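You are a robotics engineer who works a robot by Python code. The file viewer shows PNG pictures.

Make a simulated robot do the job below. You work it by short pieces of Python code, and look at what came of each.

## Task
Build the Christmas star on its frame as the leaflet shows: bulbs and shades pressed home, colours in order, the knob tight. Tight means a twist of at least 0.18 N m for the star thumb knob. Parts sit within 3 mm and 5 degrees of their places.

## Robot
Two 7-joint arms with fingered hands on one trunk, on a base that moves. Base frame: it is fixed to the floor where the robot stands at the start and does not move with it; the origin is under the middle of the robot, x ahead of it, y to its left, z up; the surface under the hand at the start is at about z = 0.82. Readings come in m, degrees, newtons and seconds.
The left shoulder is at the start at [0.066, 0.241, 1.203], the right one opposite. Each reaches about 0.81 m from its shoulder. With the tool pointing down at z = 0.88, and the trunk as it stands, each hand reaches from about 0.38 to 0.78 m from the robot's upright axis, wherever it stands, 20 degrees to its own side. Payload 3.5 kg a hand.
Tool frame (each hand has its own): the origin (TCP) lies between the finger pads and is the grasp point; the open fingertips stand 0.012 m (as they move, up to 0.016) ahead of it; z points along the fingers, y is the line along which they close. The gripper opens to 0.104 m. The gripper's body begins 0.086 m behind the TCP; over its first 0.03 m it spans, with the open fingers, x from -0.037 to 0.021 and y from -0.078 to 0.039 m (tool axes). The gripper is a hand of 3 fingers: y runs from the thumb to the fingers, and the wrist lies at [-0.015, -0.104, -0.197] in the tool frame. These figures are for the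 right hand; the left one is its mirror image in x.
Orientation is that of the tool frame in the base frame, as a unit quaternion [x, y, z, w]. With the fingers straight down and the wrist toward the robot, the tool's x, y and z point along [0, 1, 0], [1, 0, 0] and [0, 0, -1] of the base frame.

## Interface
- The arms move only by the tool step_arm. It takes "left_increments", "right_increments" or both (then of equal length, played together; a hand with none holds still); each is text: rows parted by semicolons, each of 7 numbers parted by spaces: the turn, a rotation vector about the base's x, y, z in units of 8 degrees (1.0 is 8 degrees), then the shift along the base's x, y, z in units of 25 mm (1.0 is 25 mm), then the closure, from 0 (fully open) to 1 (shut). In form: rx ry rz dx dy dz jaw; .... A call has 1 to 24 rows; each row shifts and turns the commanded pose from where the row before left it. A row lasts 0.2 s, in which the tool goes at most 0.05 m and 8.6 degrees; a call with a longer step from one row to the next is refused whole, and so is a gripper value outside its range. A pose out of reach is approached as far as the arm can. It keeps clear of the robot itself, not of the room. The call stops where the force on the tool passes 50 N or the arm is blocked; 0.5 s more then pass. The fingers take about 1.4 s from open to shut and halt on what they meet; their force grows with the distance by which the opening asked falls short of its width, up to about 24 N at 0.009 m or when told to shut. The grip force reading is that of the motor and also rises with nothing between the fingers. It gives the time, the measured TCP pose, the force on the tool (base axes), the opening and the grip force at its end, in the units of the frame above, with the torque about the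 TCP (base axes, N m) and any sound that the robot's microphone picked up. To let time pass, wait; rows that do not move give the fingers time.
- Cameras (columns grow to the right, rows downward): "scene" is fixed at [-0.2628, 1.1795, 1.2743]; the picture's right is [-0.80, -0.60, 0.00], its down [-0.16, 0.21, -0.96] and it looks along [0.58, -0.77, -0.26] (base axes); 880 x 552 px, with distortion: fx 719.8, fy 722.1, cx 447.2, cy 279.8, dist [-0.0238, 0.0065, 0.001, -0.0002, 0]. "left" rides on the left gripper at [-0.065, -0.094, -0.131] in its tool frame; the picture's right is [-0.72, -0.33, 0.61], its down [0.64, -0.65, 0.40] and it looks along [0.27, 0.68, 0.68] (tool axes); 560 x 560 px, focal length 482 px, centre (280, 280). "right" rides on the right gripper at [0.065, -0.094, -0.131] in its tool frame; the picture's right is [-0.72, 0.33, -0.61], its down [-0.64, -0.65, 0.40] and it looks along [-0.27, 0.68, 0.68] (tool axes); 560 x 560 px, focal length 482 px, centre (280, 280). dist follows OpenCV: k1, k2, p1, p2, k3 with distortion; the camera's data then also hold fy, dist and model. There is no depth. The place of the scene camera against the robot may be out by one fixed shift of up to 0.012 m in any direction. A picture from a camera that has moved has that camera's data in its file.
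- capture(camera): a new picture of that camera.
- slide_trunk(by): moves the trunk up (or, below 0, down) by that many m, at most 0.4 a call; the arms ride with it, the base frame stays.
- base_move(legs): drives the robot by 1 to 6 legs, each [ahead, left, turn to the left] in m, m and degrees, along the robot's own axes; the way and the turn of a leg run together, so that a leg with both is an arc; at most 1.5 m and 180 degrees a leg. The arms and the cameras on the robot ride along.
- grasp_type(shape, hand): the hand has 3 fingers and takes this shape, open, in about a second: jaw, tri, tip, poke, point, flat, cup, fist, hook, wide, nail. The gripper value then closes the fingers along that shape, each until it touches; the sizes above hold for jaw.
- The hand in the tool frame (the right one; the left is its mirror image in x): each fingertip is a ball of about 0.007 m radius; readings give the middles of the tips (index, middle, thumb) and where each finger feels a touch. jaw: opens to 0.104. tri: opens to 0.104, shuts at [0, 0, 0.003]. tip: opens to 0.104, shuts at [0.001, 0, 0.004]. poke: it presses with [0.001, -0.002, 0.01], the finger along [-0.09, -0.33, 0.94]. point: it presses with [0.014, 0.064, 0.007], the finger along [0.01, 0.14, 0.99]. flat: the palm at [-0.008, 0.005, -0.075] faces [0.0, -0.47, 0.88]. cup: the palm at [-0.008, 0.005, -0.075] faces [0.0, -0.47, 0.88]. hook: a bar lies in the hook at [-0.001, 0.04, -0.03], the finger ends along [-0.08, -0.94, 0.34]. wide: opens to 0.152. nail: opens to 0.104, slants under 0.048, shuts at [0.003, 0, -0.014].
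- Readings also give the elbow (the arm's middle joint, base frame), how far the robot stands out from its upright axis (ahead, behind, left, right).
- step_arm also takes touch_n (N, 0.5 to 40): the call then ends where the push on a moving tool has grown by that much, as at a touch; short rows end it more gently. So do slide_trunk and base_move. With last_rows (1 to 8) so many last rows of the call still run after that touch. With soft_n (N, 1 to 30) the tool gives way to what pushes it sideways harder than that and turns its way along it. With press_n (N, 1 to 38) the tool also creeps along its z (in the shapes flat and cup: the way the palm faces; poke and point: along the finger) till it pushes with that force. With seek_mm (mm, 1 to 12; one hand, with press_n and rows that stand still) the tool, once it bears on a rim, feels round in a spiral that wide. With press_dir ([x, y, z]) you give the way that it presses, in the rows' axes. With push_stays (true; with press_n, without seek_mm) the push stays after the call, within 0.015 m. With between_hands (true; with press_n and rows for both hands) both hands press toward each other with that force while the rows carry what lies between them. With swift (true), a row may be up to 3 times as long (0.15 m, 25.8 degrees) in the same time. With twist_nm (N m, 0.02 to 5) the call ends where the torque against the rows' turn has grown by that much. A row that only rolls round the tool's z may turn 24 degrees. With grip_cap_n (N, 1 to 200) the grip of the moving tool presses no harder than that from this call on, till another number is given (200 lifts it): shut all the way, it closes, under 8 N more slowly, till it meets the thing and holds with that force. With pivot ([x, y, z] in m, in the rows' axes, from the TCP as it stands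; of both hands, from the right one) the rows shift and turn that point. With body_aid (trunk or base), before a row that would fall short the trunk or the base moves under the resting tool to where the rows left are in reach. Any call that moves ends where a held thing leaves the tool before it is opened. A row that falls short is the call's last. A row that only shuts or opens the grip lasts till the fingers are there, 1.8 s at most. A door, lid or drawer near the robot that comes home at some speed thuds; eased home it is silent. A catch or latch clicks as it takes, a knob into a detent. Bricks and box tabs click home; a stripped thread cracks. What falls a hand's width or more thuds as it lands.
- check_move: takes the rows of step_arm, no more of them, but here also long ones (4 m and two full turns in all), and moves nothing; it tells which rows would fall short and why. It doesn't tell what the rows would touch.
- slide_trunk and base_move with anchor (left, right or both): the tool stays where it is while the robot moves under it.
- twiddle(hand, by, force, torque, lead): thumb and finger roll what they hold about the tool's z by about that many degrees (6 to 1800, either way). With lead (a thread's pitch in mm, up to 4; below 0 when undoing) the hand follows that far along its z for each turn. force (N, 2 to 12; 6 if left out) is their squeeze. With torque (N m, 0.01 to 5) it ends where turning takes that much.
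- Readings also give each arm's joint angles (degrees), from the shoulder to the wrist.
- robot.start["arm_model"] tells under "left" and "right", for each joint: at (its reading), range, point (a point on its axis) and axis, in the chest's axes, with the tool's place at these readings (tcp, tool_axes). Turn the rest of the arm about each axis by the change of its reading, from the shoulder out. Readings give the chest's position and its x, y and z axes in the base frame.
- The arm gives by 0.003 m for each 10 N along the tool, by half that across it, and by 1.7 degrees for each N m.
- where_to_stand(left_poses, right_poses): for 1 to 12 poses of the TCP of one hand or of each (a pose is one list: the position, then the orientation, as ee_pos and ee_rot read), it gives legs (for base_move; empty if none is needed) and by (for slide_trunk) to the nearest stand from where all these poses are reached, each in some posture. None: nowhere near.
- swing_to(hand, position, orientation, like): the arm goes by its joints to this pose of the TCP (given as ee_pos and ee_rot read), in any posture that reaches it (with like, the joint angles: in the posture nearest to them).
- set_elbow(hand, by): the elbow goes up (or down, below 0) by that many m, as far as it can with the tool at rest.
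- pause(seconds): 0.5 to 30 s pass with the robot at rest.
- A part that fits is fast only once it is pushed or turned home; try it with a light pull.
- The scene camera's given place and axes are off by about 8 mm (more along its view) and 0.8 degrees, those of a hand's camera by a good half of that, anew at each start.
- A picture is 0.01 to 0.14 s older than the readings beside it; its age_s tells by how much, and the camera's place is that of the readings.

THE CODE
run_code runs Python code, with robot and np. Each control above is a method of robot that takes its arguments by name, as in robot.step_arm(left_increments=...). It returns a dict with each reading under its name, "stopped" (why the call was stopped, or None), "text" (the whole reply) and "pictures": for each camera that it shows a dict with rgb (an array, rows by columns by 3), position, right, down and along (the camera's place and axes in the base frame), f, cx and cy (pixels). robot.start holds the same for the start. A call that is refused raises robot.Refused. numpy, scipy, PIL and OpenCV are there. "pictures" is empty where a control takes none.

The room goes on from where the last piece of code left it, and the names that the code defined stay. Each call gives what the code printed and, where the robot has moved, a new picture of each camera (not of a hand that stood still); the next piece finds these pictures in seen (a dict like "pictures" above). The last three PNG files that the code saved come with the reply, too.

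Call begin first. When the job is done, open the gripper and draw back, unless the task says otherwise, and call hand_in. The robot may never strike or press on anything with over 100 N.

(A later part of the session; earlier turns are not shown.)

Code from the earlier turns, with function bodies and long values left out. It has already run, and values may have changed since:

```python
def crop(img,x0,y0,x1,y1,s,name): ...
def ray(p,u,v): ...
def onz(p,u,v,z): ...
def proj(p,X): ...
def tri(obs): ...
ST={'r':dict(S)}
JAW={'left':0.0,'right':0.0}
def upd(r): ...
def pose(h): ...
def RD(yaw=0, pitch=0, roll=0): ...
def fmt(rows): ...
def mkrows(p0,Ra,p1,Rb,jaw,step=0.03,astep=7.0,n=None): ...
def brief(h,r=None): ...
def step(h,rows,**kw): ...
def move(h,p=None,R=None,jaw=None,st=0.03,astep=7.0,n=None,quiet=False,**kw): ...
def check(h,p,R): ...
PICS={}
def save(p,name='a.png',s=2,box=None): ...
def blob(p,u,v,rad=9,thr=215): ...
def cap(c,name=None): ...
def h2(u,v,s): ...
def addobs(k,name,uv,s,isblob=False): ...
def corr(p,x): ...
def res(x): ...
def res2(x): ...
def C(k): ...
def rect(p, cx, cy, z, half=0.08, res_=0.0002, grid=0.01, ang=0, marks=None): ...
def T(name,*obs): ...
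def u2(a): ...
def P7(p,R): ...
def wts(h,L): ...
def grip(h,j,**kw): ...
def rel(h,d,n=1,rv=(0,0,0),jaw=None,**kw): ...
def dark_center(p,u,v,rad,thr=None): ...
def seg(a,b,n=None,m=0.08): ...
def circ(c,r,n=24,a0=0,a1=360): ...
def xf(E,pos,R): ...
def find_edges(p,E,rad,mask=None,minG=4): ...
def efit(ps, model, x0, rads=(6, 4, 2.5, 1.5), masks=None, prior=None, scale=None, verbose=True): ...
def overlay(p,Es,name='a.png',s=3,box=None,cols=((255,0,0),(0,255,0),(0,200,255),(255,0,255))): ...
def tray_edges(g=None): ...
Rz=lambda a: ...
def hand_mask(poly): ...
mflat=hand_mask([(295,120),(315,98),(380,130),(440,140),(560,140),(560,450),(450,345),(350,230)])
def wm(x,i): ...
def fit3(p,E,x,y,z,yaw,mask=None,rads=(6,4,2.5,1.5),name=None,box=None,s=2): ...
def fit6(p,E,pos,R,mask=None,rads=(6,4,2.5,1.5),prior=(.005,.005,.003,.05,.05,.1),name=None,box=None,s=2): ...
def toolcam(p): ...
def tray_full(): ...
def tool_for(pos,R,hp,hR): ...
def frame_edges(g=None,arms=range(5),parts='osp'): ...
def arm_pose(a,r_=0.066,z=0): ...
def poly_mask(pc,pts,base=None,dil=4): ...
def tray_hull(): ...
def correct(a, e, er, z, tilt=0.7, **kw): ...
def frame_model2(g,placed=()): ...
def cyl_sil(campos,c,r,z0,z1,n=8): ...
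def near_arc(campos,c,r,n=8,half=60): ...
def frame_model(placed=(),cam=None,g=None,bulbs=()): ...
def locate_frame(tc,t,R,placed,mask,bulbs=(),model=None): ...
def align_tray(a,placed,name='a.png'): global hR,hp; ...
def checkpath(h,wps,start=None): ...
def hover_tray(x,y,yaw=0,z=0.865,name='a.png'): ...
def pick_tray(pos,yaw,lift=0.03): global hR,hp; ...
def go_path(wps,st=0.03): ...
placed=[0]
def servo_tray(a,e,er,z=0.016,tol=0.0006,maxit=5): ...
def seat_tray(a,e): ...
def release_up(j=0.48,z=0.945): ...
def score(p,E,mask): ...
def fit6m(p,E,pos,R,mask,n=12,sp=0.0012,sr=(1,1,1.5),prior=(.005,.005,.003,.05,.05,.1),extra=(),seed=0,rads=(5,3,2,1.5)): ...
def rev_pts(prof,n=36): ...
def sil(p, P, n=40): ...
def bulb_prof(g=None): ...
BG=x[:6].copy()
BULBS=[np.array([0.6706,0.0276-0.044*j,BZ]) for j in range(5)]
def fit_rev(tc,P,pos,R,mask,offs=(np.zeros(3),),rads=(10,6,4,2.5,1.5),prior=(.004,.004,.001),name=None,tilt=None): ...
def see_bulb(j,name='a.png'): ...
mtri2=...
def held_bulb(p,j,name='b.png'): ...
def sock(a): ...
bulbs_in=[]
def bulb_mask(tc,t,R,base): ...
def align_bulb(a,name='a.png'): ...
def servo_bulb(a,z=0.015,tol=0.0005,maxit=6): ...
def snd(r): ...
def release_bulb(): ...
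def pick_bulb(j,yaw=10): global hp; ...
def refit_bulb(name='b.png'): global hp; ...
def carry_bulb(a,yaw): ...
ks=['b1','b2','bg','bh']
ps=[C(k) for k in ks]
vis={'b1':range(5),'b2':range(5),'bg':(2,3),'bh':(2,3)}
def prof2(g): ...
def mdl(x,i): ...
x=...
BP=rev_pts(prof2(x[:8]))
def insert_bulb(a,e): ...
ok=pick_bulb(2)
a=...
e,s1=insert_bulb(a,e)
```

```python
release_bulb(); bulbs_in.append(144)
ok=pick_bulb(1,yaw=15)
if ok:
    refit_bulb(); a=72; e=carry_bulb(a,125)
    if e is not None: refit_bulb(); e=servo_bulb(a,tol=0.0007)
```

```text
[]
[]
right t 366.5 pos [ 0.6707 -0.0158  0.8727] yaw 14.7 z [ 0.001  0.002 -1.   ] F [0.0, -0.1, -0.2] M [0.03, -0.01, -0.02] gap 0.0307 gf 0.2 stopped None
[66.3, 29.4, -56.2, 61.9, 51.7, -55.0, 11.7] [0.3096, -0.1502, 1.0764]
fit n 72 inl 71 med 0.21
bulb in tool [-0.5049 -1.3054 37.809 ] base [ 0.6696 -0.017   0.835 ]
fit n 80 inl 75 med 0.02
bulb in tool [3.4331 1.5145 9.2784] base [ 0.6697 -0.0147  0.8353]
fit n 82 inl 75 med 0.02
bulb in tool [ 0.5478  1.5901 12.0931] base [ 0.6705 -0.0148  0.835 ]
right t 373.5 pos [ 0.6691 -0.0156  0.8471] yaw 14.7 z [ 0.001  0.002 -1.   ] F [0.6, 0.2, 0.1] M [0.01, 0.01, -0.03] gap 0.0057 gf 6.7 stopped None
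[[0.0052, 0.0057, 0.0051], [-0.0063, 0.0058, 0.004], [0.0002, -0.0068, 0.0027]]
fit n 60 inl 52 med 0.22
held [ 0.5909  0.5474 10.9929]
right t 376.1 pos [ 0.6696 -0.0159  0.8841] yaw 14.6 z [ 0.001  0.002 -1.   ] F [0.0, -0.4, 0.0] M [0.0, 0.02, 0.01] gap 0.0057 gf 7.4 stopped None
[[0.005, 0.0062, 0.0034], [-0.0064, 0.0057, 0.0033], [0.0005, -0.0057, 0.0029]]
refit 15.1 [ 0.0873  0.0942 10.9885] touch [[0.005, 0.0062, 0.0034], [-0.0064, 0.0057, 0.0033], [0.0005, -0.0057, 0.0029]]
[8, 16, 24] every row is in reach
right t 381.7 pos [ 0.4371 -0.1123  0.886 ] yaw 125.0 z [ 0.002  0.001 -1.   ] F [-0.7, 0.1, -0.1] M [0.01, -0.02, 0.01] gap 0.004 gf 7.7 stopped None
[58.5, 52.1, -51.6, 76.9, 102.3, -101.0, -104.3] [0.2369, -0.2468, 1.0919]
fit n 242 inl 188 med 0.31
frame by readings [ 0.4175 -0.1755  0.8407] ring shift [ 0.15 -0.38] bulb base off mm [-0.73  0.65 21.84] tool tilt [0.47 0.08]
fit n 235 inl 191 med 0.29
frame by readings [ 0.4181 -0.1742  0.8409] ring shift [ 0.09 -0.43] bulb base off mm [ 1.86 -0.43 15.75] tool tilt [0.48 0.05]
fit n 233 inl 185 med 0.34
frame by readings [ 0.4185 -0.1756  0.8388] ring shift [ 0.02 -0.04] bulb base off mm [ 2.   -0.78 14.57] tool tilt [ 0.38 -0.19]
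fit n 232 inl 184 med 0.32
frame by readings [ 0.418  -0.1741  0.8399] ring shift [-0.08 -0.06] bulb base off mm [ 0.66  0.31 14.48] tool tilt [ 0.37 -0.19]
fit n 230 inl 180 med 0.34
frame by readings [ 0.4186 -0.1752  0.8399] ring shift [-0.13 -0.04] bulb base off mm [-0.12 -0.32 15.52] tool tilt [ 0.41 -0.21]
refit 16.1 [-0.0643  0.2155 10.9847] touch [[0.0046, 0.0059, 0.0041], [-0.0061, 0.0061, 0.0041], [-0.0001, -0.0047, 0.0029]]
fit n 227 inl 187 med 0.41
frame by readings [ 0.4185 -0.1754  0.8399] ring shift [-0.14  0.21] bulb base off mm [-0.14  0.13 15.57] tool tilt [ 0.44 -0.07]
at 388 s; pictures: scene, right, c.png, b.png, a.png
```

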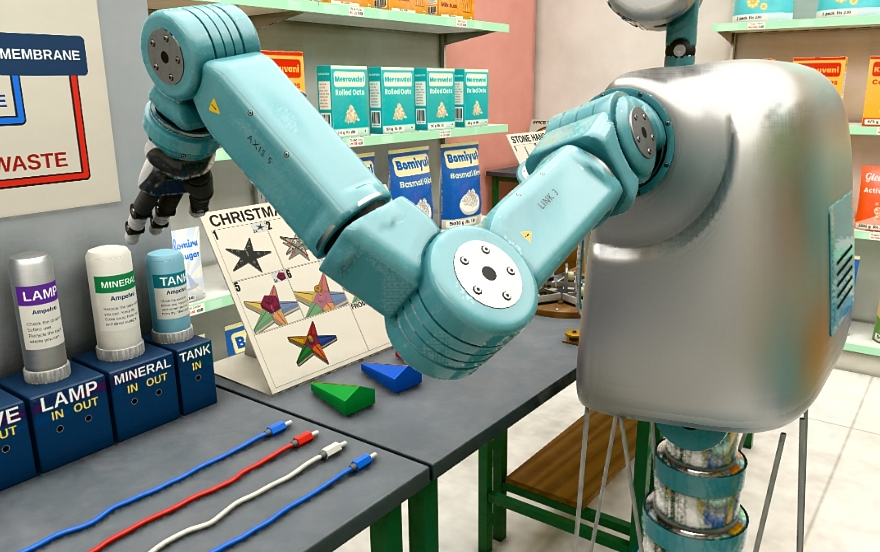

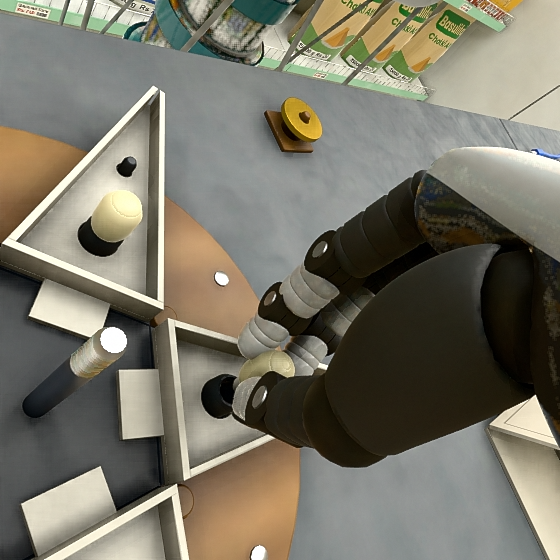

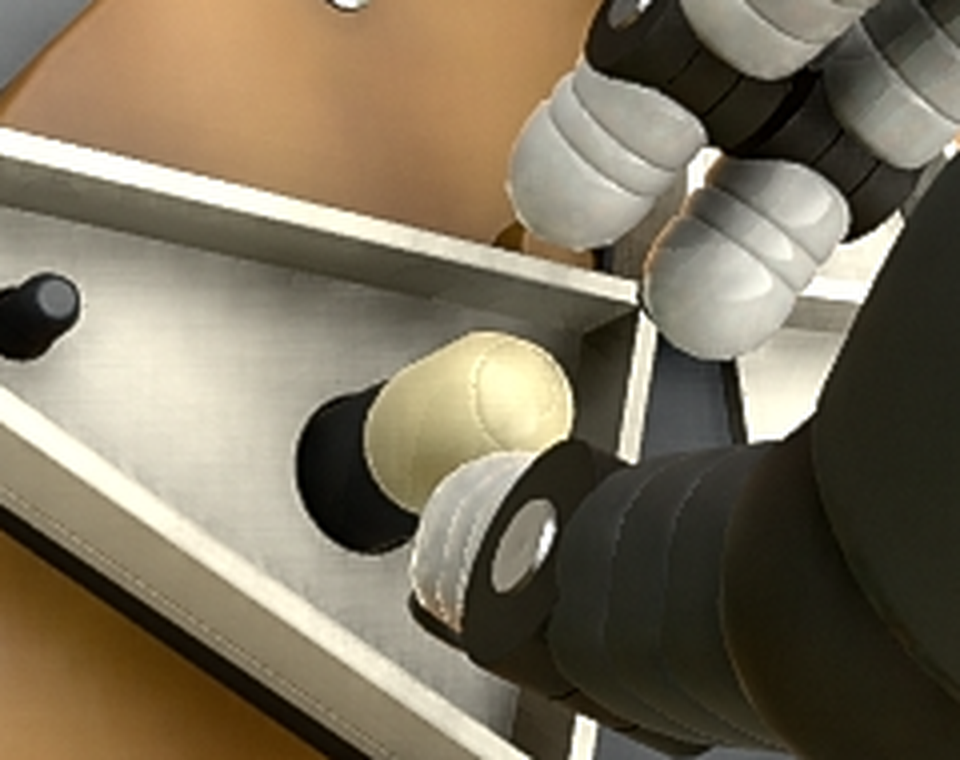

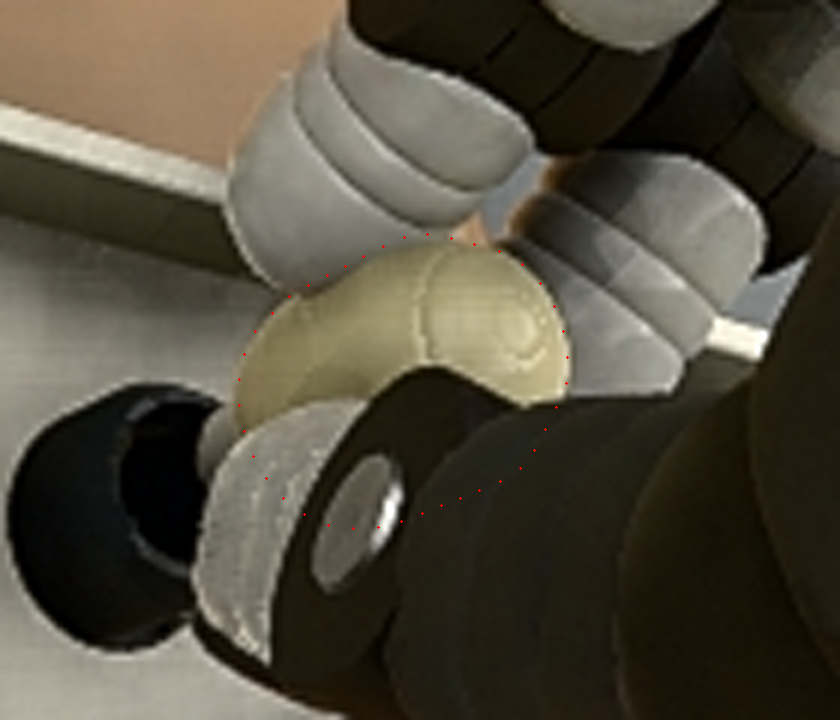

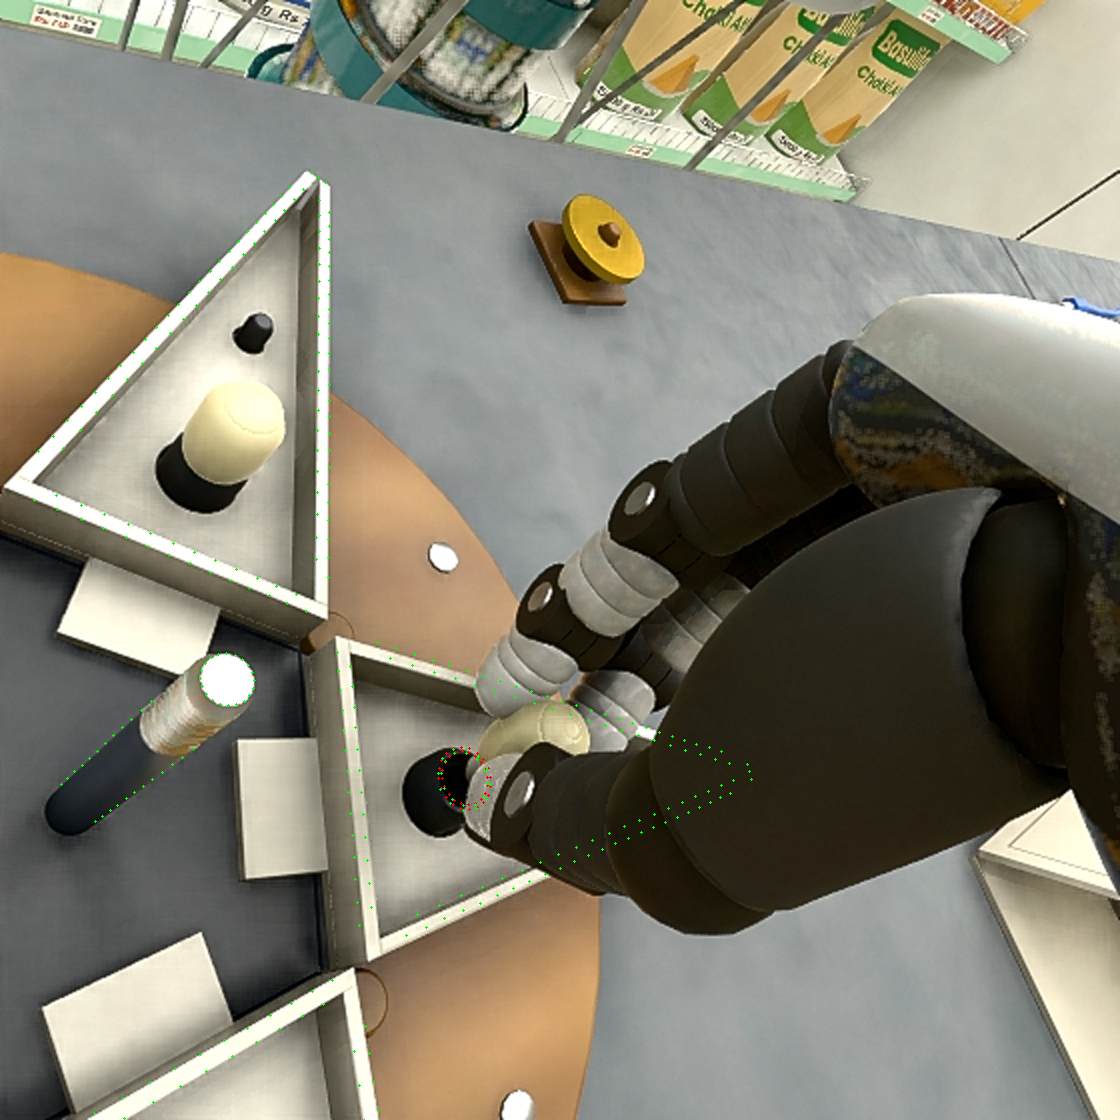

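```python
e,s1=insert_bulb(a,e)
if any('snap' in x for x in s1) and pose('right')[0][2]<0.868:
    release_bulb(); bulbs_in.append(72)
    go_path([([0.50,-0.08,0.945],RD(70))])
    ok=pick_bulb(0,yaw=20)
    if ok:
        refit_bulb(); a=0; e=carry_bulb(a,75)
        if e is not None: refit_bulb(); e=servo_bulb(a,tol=0.0007)
```

```text
right t 391.4 pos [ 0.4377 -0.1126  0.8661] yaw 125.0 z [ 0.004  0.001 -1.   ] F [-0.3, 0.6, 0.9] M [0.0, 0.03, 0.0] gap 0.0068 gf 7.9 stopped stopped in row 13 (right hand): the force on the tool changed by as much as was asked; the commanded pose now lies on the row's line, as far along as the tool got
['heard: snap']
fit n 166 inl 125 med 0.31
frame by readings [ 0.4177 -0.1725  0.8371] ring shift [0. 0.] bulb base off mm [-0.9  -2.24  4.49] tool tilt [-0.83 -0.38]
[]
[]
right t 398.2 pos [ 0.5006 -0.0808  0.9458] yaw 70.2 z [-0.006 -0.001 -1.   ] F [-0.7, -0.1, 0.7] M [0.01, -0.04, 0.01] gap 0.022 gf 0.0 stopped None
[57.5, 58.2, -45.2, 90.6, 97.5, -74.2, -48.8] [0.2144, -0.2662, 1.108]
right t 401.4 pos [0.6654 0.0293 0.8721] yaw 20.0 z [-0.001 -0.004 -1.   ] F [-0.4, 0.0, 0.2] M [-0.01, -0.01, 0.01] gap 0.0336 gf 0.1 stopped None
[66.7, 25.9, -57.3, 62.6, 51.4, -55.7, 10.1] [0.3151, -0.1299, 1.0763]
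fit n 34 inl 34 med 0.1
bulb in tool [-1.9323  2.6166 36.5904] base [0.6685 0.0282 0.8355]
fit n 41 inl 40 med 0.02
bulb in tool [ 2.3129 -0.2485 10.9231] base [0.6702 0.0281 0.8352]
fit n 40 inl 40 med 0.04
bulb in tool [ 0.0433  2.1353 11.7144] base [0.6701 0.0282 0.8351]
right t 408.9 pos [0.6683 0.0277 0.847 ] yaw 19.9 z [-0.003 -0.005 -1.   ] F [0.5, 1.1, 0.1] M [0.01, -0.01, -0.02] gap 0.0064 gf 7.8 stopped None
[[0.0067, 0.0051, 0.0053], [-0.0041, 0.0064, 0.0042], [-0.0007, -0.0069, 0.0037]]
fit n 21 inl 19 med 0.27
held [-0.0785  0.4865 11.6476]
right t 411.3 pos [0.668  0.0267 0.8843] yaw 19.9 z [-0.003 -0.005 -1.   ] F [-0.3, 0.0, -0.1] M [0.01, 0.01, 0.01] gap 0.0073 gf 7.7 stopped None
[[0.0061, 0.0047, 0.0043], [-0.0043, 0.0054, 0.0038], [-0.0001, -0.0066, 0.0015]]
refit 12.5 [-0.2936  0.5159 11.6401] touch [[0.0061, 0.0047, 0.0043], [-0.0043, 0.0054, 0.0038], [-0.0001, -0.0066, 0.0015]]
[8, 16, 24] every row is in reach
right t 415.6 pos [ 0.486  -0.1777  0.8887] yaw 74.9 z [-0.004  0.001 -1.   ] F [0.4, 0.8, 0.3] M [0.01, 0.01, 0.02] gap 0.0052 gf 8.1 stopped None
[50.9, 61.0, -42.6, 73.7, 104.5, -77.7, -74.9] [0.1962, -0.2766, 1.1035]
fit n 295 inl 212 med 0.44
frame by readings [ 0.4186 -0.1752  0.8404] ring shift [-0.08 -0.21] bulb base off mm [ 1.58 -1.83 24.15] tool tilt [ 0.11 -0.32]
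fit n 281 inl 200 med 0.43
frame by readings [ 0.4188 -0.1752  0.84  ] ring shift [-0.06 -0.21] bulb base off mm [ 1.12 -0.06 16.01] tool tilt [ 0.09 -0.33]
fit n 276 inl 181 med 0.45
frame by readings [ 0.4181 -0.1742  0.8402] ring shift [-0.18 -0.22] bulb base off mm [ 1.1  -0.19 14.95] tool tilt [ 0.04 -0.31]
fit n 280 inl 194 med 0.43
frame by readings [ 0.4183 -0.1747  0.8392] ring shift [-0.18 -0.22] bulb base off mm [-0.31  0.01 14.86] tool tilt [ 0.01 -0.29]
refit 13.7 [-0.7919  0.6672 11.6339] touch [[0.0053, 0.005, 0.0038], [-0.0051, 0.0062, 0.0019], [-0.0002, -0.0073, 0.0026]]
fit n 279 inl 194 med 0.43
frame by readings [ 0.4182 -0.1748  0.8392] ring shift [-0.24 -0.2 ] bulb base off mm [ 0.26  0.12 14.87] tool tilt [ 0.02 -0.3 ]
at 421 s; pictures: scene, right, c.png, b.png, a.png
```

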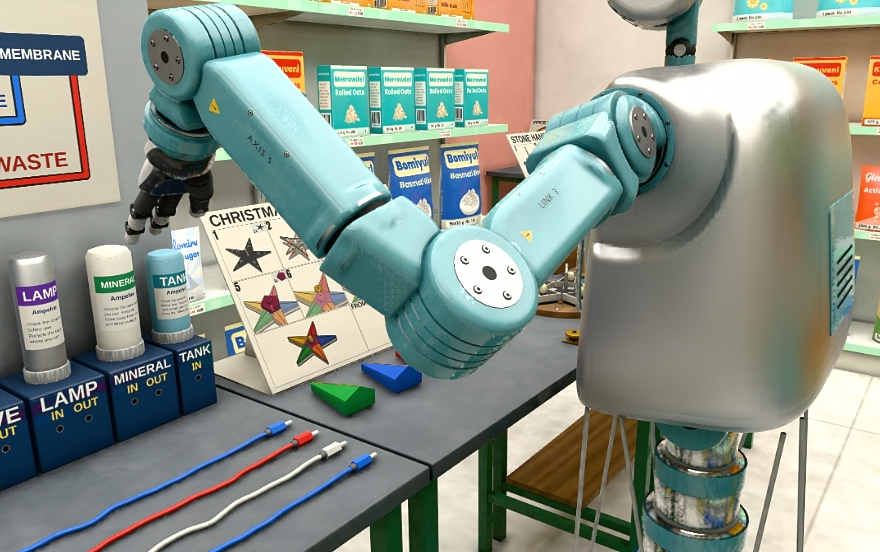

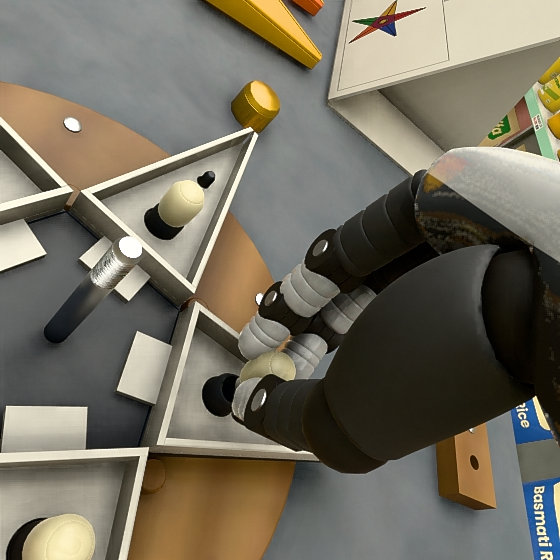

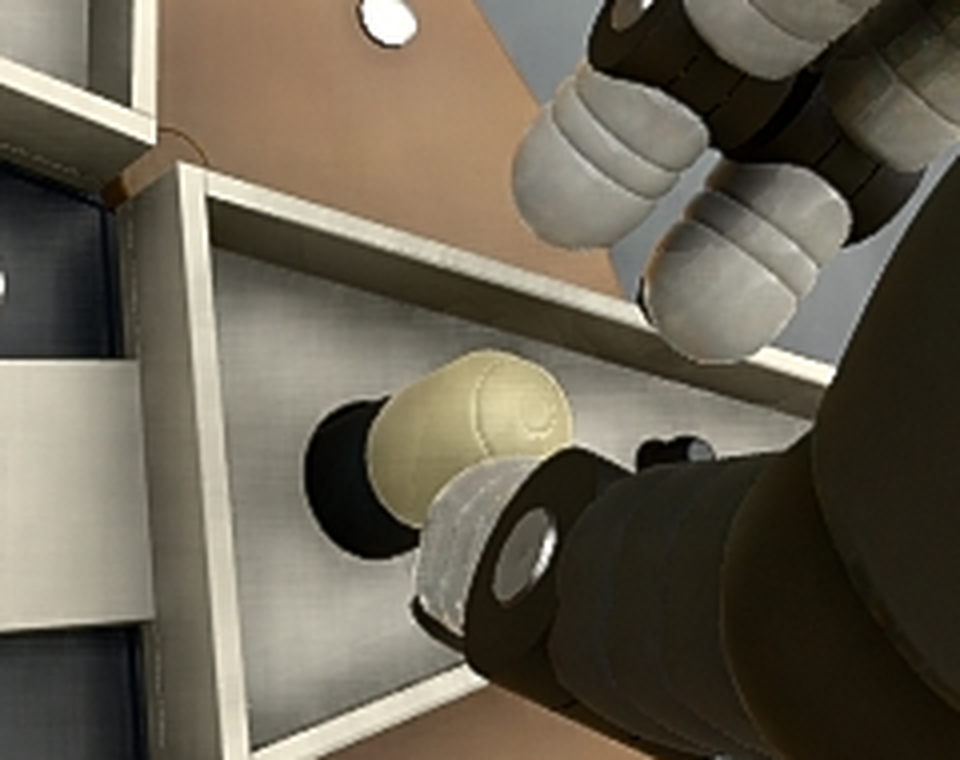

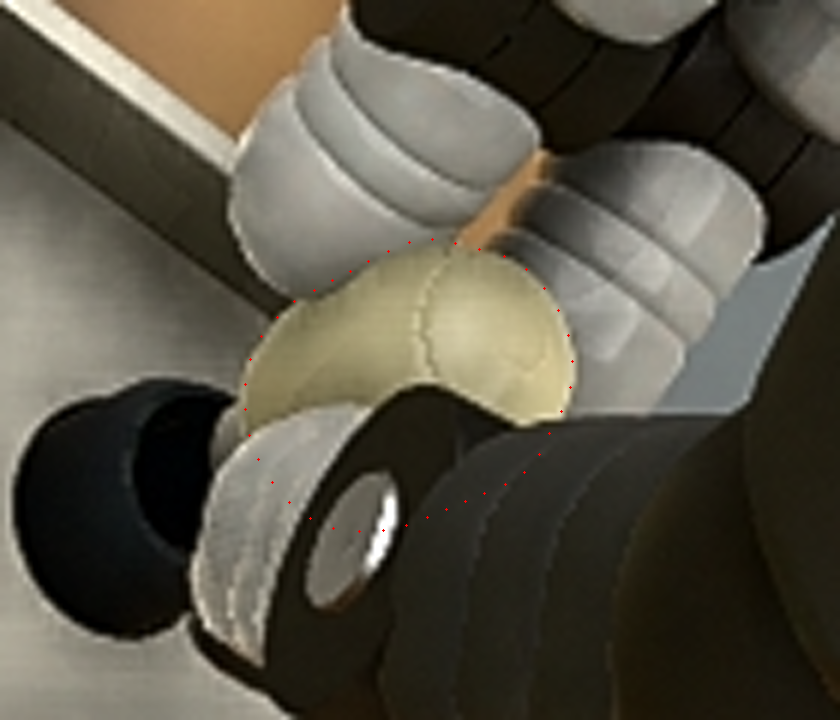

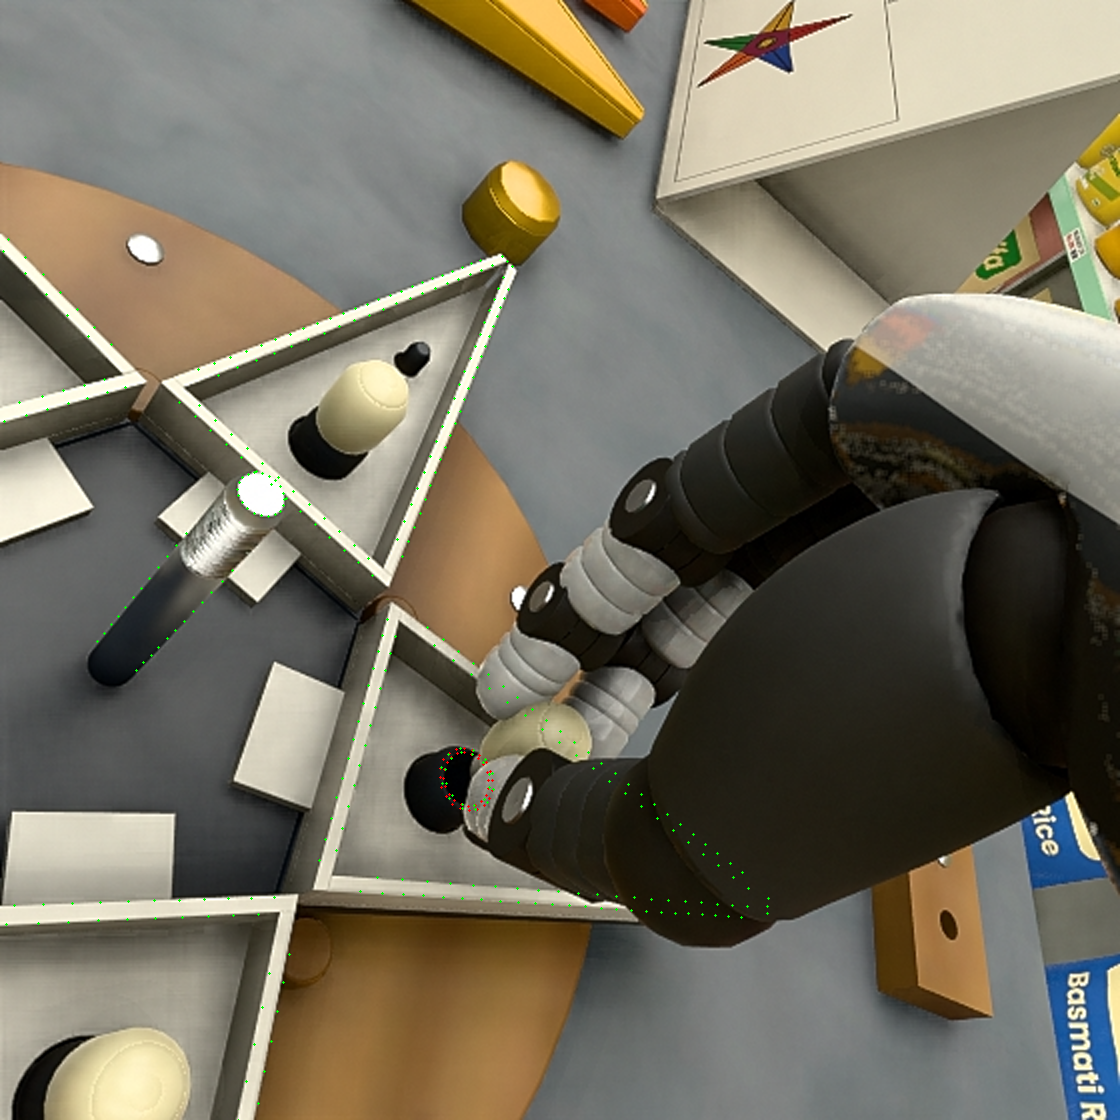

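```python
FC=np.array([0.4192,-0.1751,0.8403])
e,s1=insert_bulb(a,e)
if any('snap' in x for x in s1) and pose('right')[0][2]<0.868:
    release_bulb(); bulbs_in.append(0)
    go_path([([0.40,-0.22,0.99],RD(45,-15))])
    upd(robot.grasp_type(shape='flat',hand='right')); JAW['right']=0
    upd(robot.pause(seconds=0.5)); p=cap('right','k2'); save(p,'a.png',2)
    go_path([([0.37,-0.28,0.96],RD(70,10))]); upd(robot.pause(seconds=0.5)); p=cap('right','k3'); save(p,'b.png',2)
    fr=[]
    for k in ('k2','k3'):
        p=PICS[k]; tc=toolcam(p); t,R=p['tcp']; fp,fR,E=locate_frame(tc,t,R,placed,bulb_mask(tc,t,R,mflat),bulbs=bulbs_in); fr.append((tc,fp,fR)); print(t+R.apply(fp),(R*fR).as_rotvec(degrees=True))
    for b in bulbs_in:
        m=lambda q,i: sil(fr[i][0],fr[i][2].apply(BP+0.066*u2(b)+[0,0,0.013]+q)+fr[i][1])
        q=efit([f[0] for f in fr],m,np.zeros(3),masks=[mflat]*2,rads=(4,2.5,1.5),verbose=False); print(b,(q*1000).round(2))
```

```text
right t 424.0 pos [ 0.484  -0.1744  0.8665] yaw 74.9 z [-0.004  0.001 -1.   ] F [0.9, 0.4, 1.0] M [0.01, -0.02, 0.01] gap 0.0073 gf 7.1 stopped stopped in row 14 (right hand): the force on the tool changed by as much as was asked; the commanded pose now lies on the row's line, as far along as the tool got
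['heard: snap']
fit n 263 inl 182 med 0.47
frame by readings [ 0.4188 -0.1744  0.841 ] ring shift [0. 0.] bulb base off mm [0.03 0.44 1.03] tool tilt [-0.03 -0.31]
right t 426.6 pos [ 0.4839 -0.1751  0.8648] yaw 74.9 z [-0.004  0.001 -1.   ] F [0.3, -1.0, 1.8] M [-0.03, -0.02, -0.01] gap 0.0092 gf 8.6 stopped stopped in row 8 (right hand): the force on the tool changed by as much as was asked; the commanded pose now lies on the row's line, as far along as the tool got
[]
fit n 264 inl 181 med 0.45
frame by readings [ 0.4188 -0.1753  0.8403] ring shift [0. 0.] bulb base off mm [-0.02  0.59  0.1 ] tool tilt [-0.01 -0.28]
[-0.19, -0.59, 2.0]
[]
[]
right t 432.8 pos [ 0.4001 -0.2191  0.9924] yaw 44.9 z [-0.183 -0.182 -0.966] F [0.2, 0.1, -0.6] M [0.01, -0.05, -0.01] gap 0.0208 gf 0.0 stopped None
[47.4, 88.3, -38.4, 106.5, 99.6, -72.5, -28.6] [0.1037, -0.3211, 1.2019]
right t 435.7 pos [ 0.3705 -0.2817  0.9587] yaw 70.1 z [ 0.061  0.165 -0.984] F [-0.4, 0.4, -0.2] M [0.01, -0.01, 0.02] gap 0.0 gf 0.0 stopped None
[42.9, 93.2, -53.1, 79.1, 145.4, -74.3, -98.5] [0.0854, -0.3231, 1.2118]
fit n 568 inl 481 med 0.25
[ 0.4181 -0.1754  0.842 ] [ 0.0279 -0.0272  0.0808]
fit n 559 inl 469 med 0.26
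[ 0.4179 -0.1751  0.8408] [0.2708 0.0474 0.1567]
-72 [-0.06 -0.01  1.09]
-144 [0.08 0.15 1.29]
144 [ 0.44 -0.15  1.05]
72 [ 0.18 -0.46  1.04]
0 [-0.17 -0.32  1.08]
at 436 s; pictures: scene, right, c.png, a.png, b.png
```

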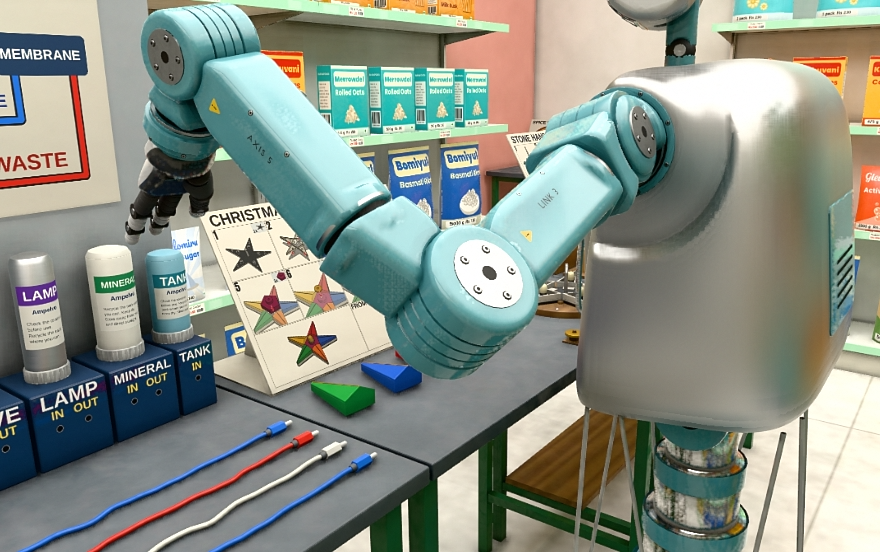

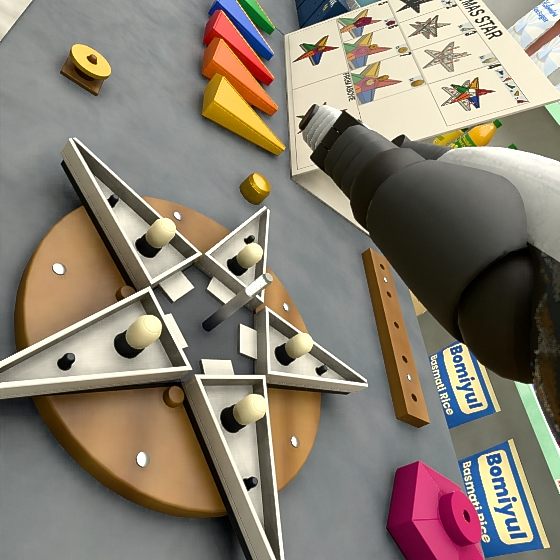

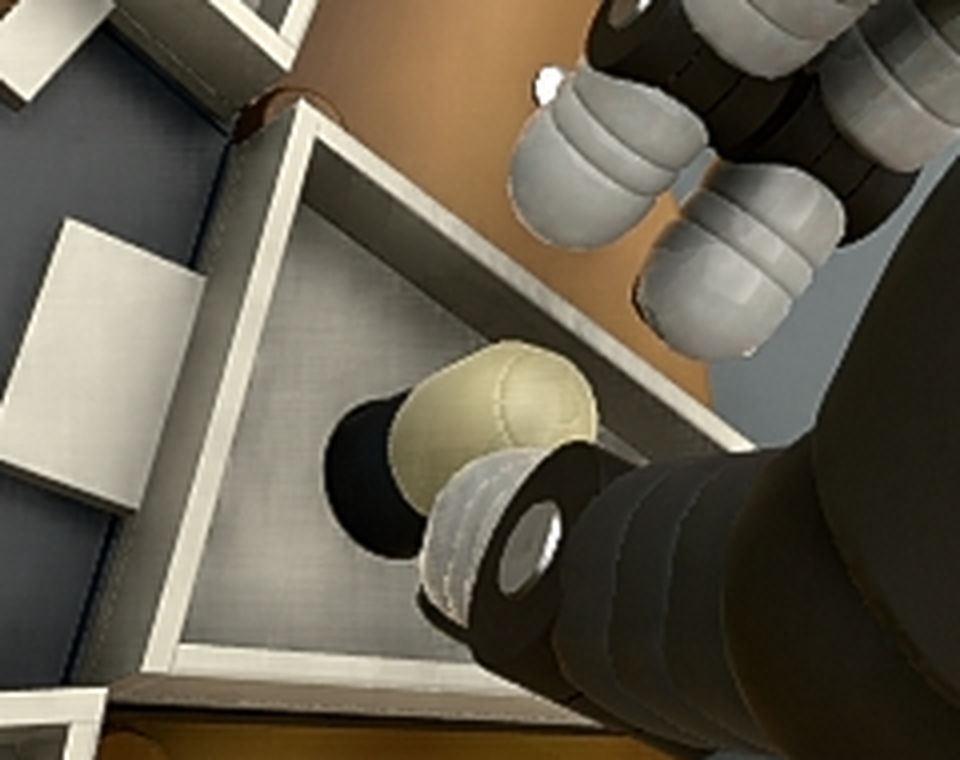

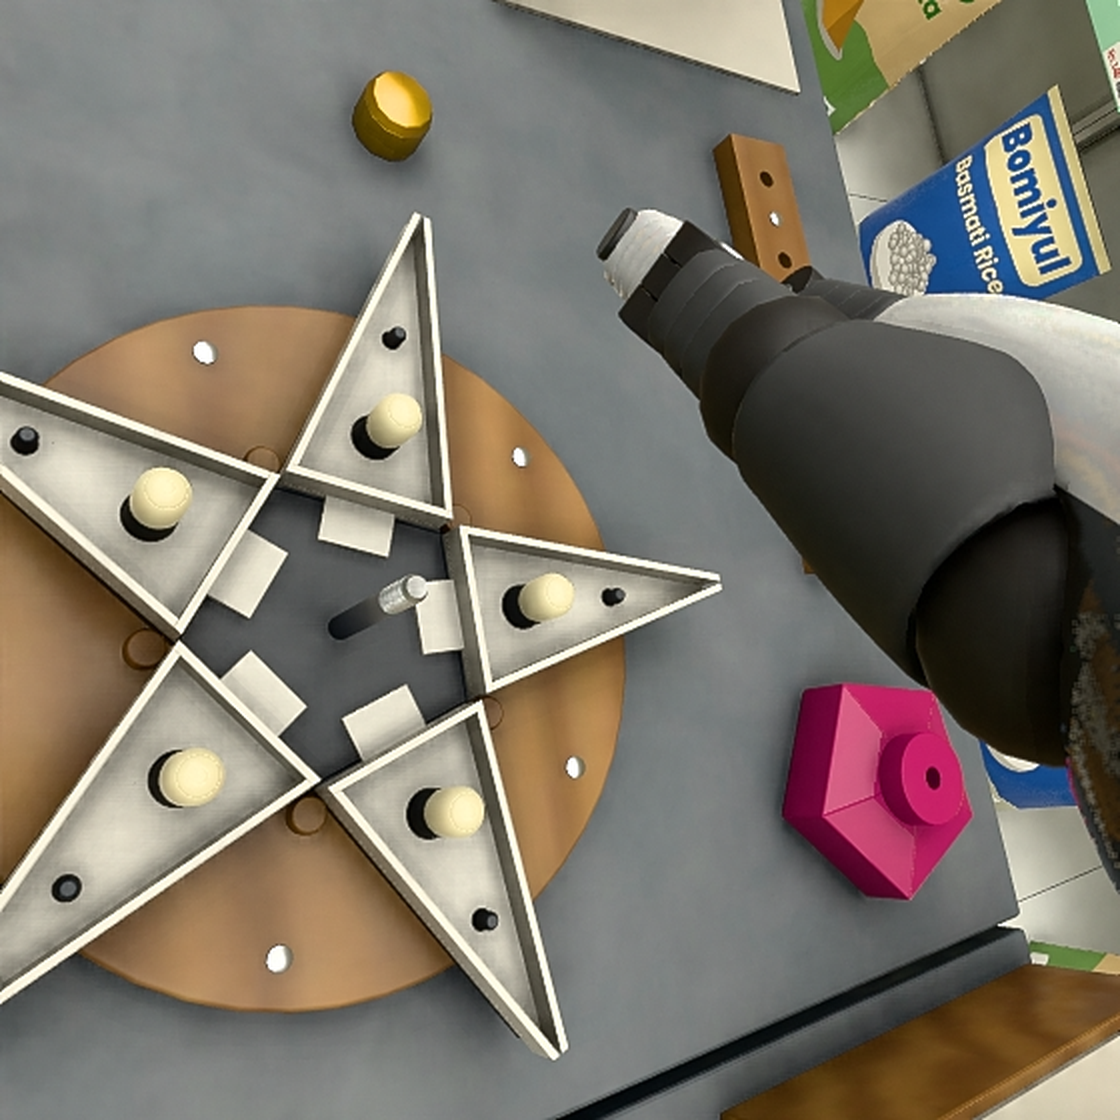

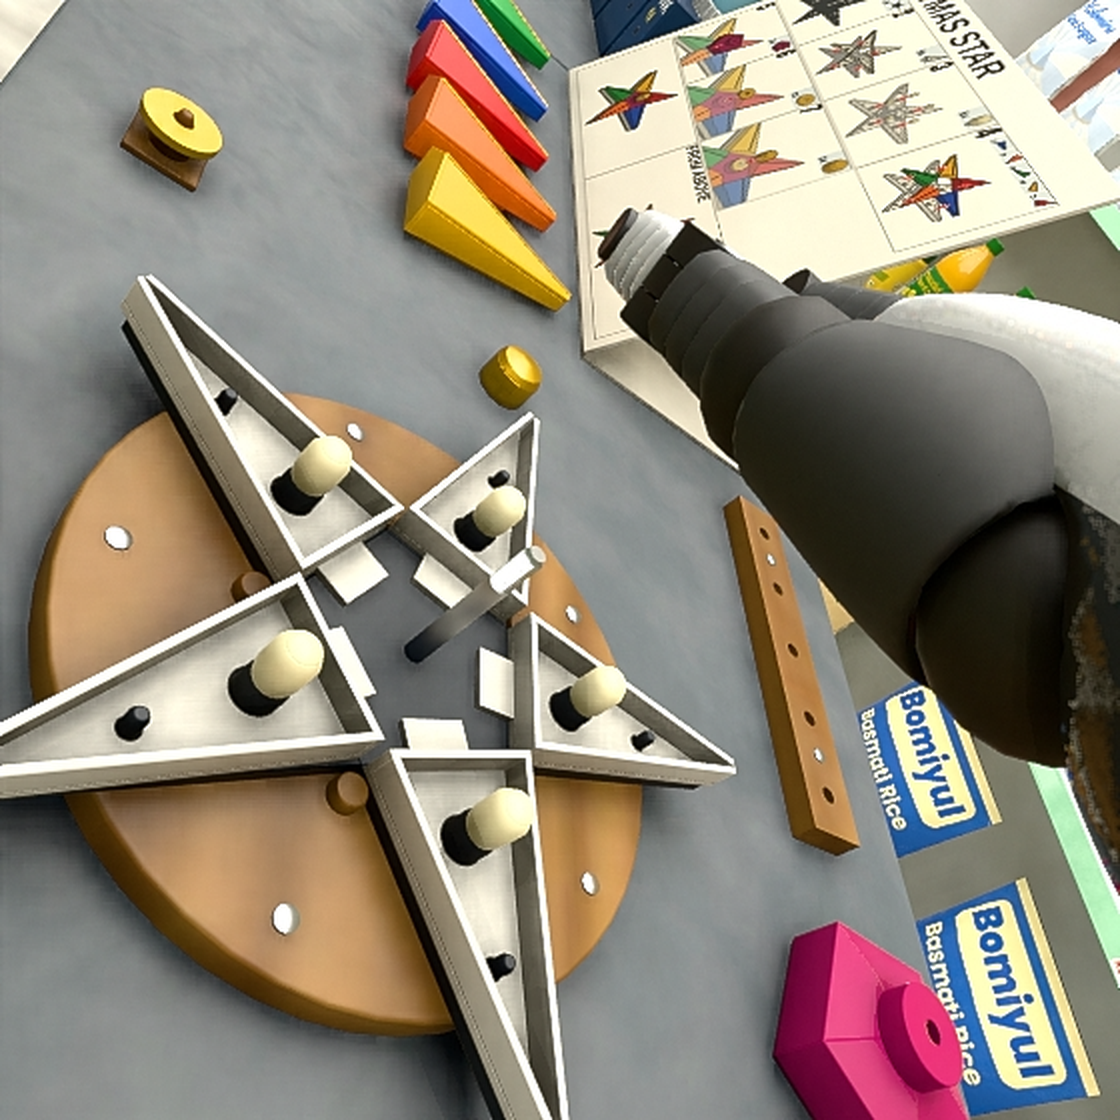

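```python
FC=np.array([0.4183,-0.1751,0.8405])
go_path([([0.42,-0.05,0.98],RD(80,5)),([0.43,0.03,0.92],RD(85,10))]); upd(robot.pause(seconds=0.5)); p=cap('right','s1'); save(p,'a.png',2)
wp=[([0.40,0.08,0.93],RD(30,5))]; print(checkpath('right',wp)); go_path(wp); upd(robot.pause(seconds=0.5)); p=cap('right','s2'); save(p,'b.png',2)
wp=[([0.44,0.20,0.98],RD(85,-20))]; print(checkpath('right',wp)); go_path(wp); upd(robot.pause(seconds=0.5)); p=cap('right','s3'); save(p,'c.png',2)
```

```text
right t 439.4 pos [0.4325 0.0321 0.9195] yaw 84.7 z [ 0.014  0.175 -0.984] F [-0.5, 0.2, 0.3] M [-0.01, -0.02, -0.01] gap 0.0 gf 0.0 stopped None
[52.4, 58.5, -53.3, 106.2, 104.5, -60.7, -53.4] [0.2058, -0.2665, 1.0937]
[24] every row is in reach
right t 441.9 pos [0.4004 0.0778 0.9306] yaw 29.7 z [ 0.076  0.044 -0.996] F [0.2, -0.1, -1.1] M [-0.01, 0.01, 0.01] gap 0.0 gf 0.2 stopped None
[45.7, 54.1, -56.1, 139.8, 34.3, -72.8, 45.1] [0.1988, -0.2524, 1.0618]
[24] every row is in reach
right t 444.8 pos [0.4394 0.1991 0.9799] yaw 84.8 z [-0.033 -0.343 -0.939] F [0.3, 0.4, -0.3] M [0.0, -0.01, -0.02] gap 0.0 gf 0.1 stopped None
[78.5, 16.3, -67.2, 96.1, 76.4, -91.8, -10.6] [0.3522, -0.0791, 1.1228]
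at 445 s; pictures: scene, right, a.png, b.png, c.png
```

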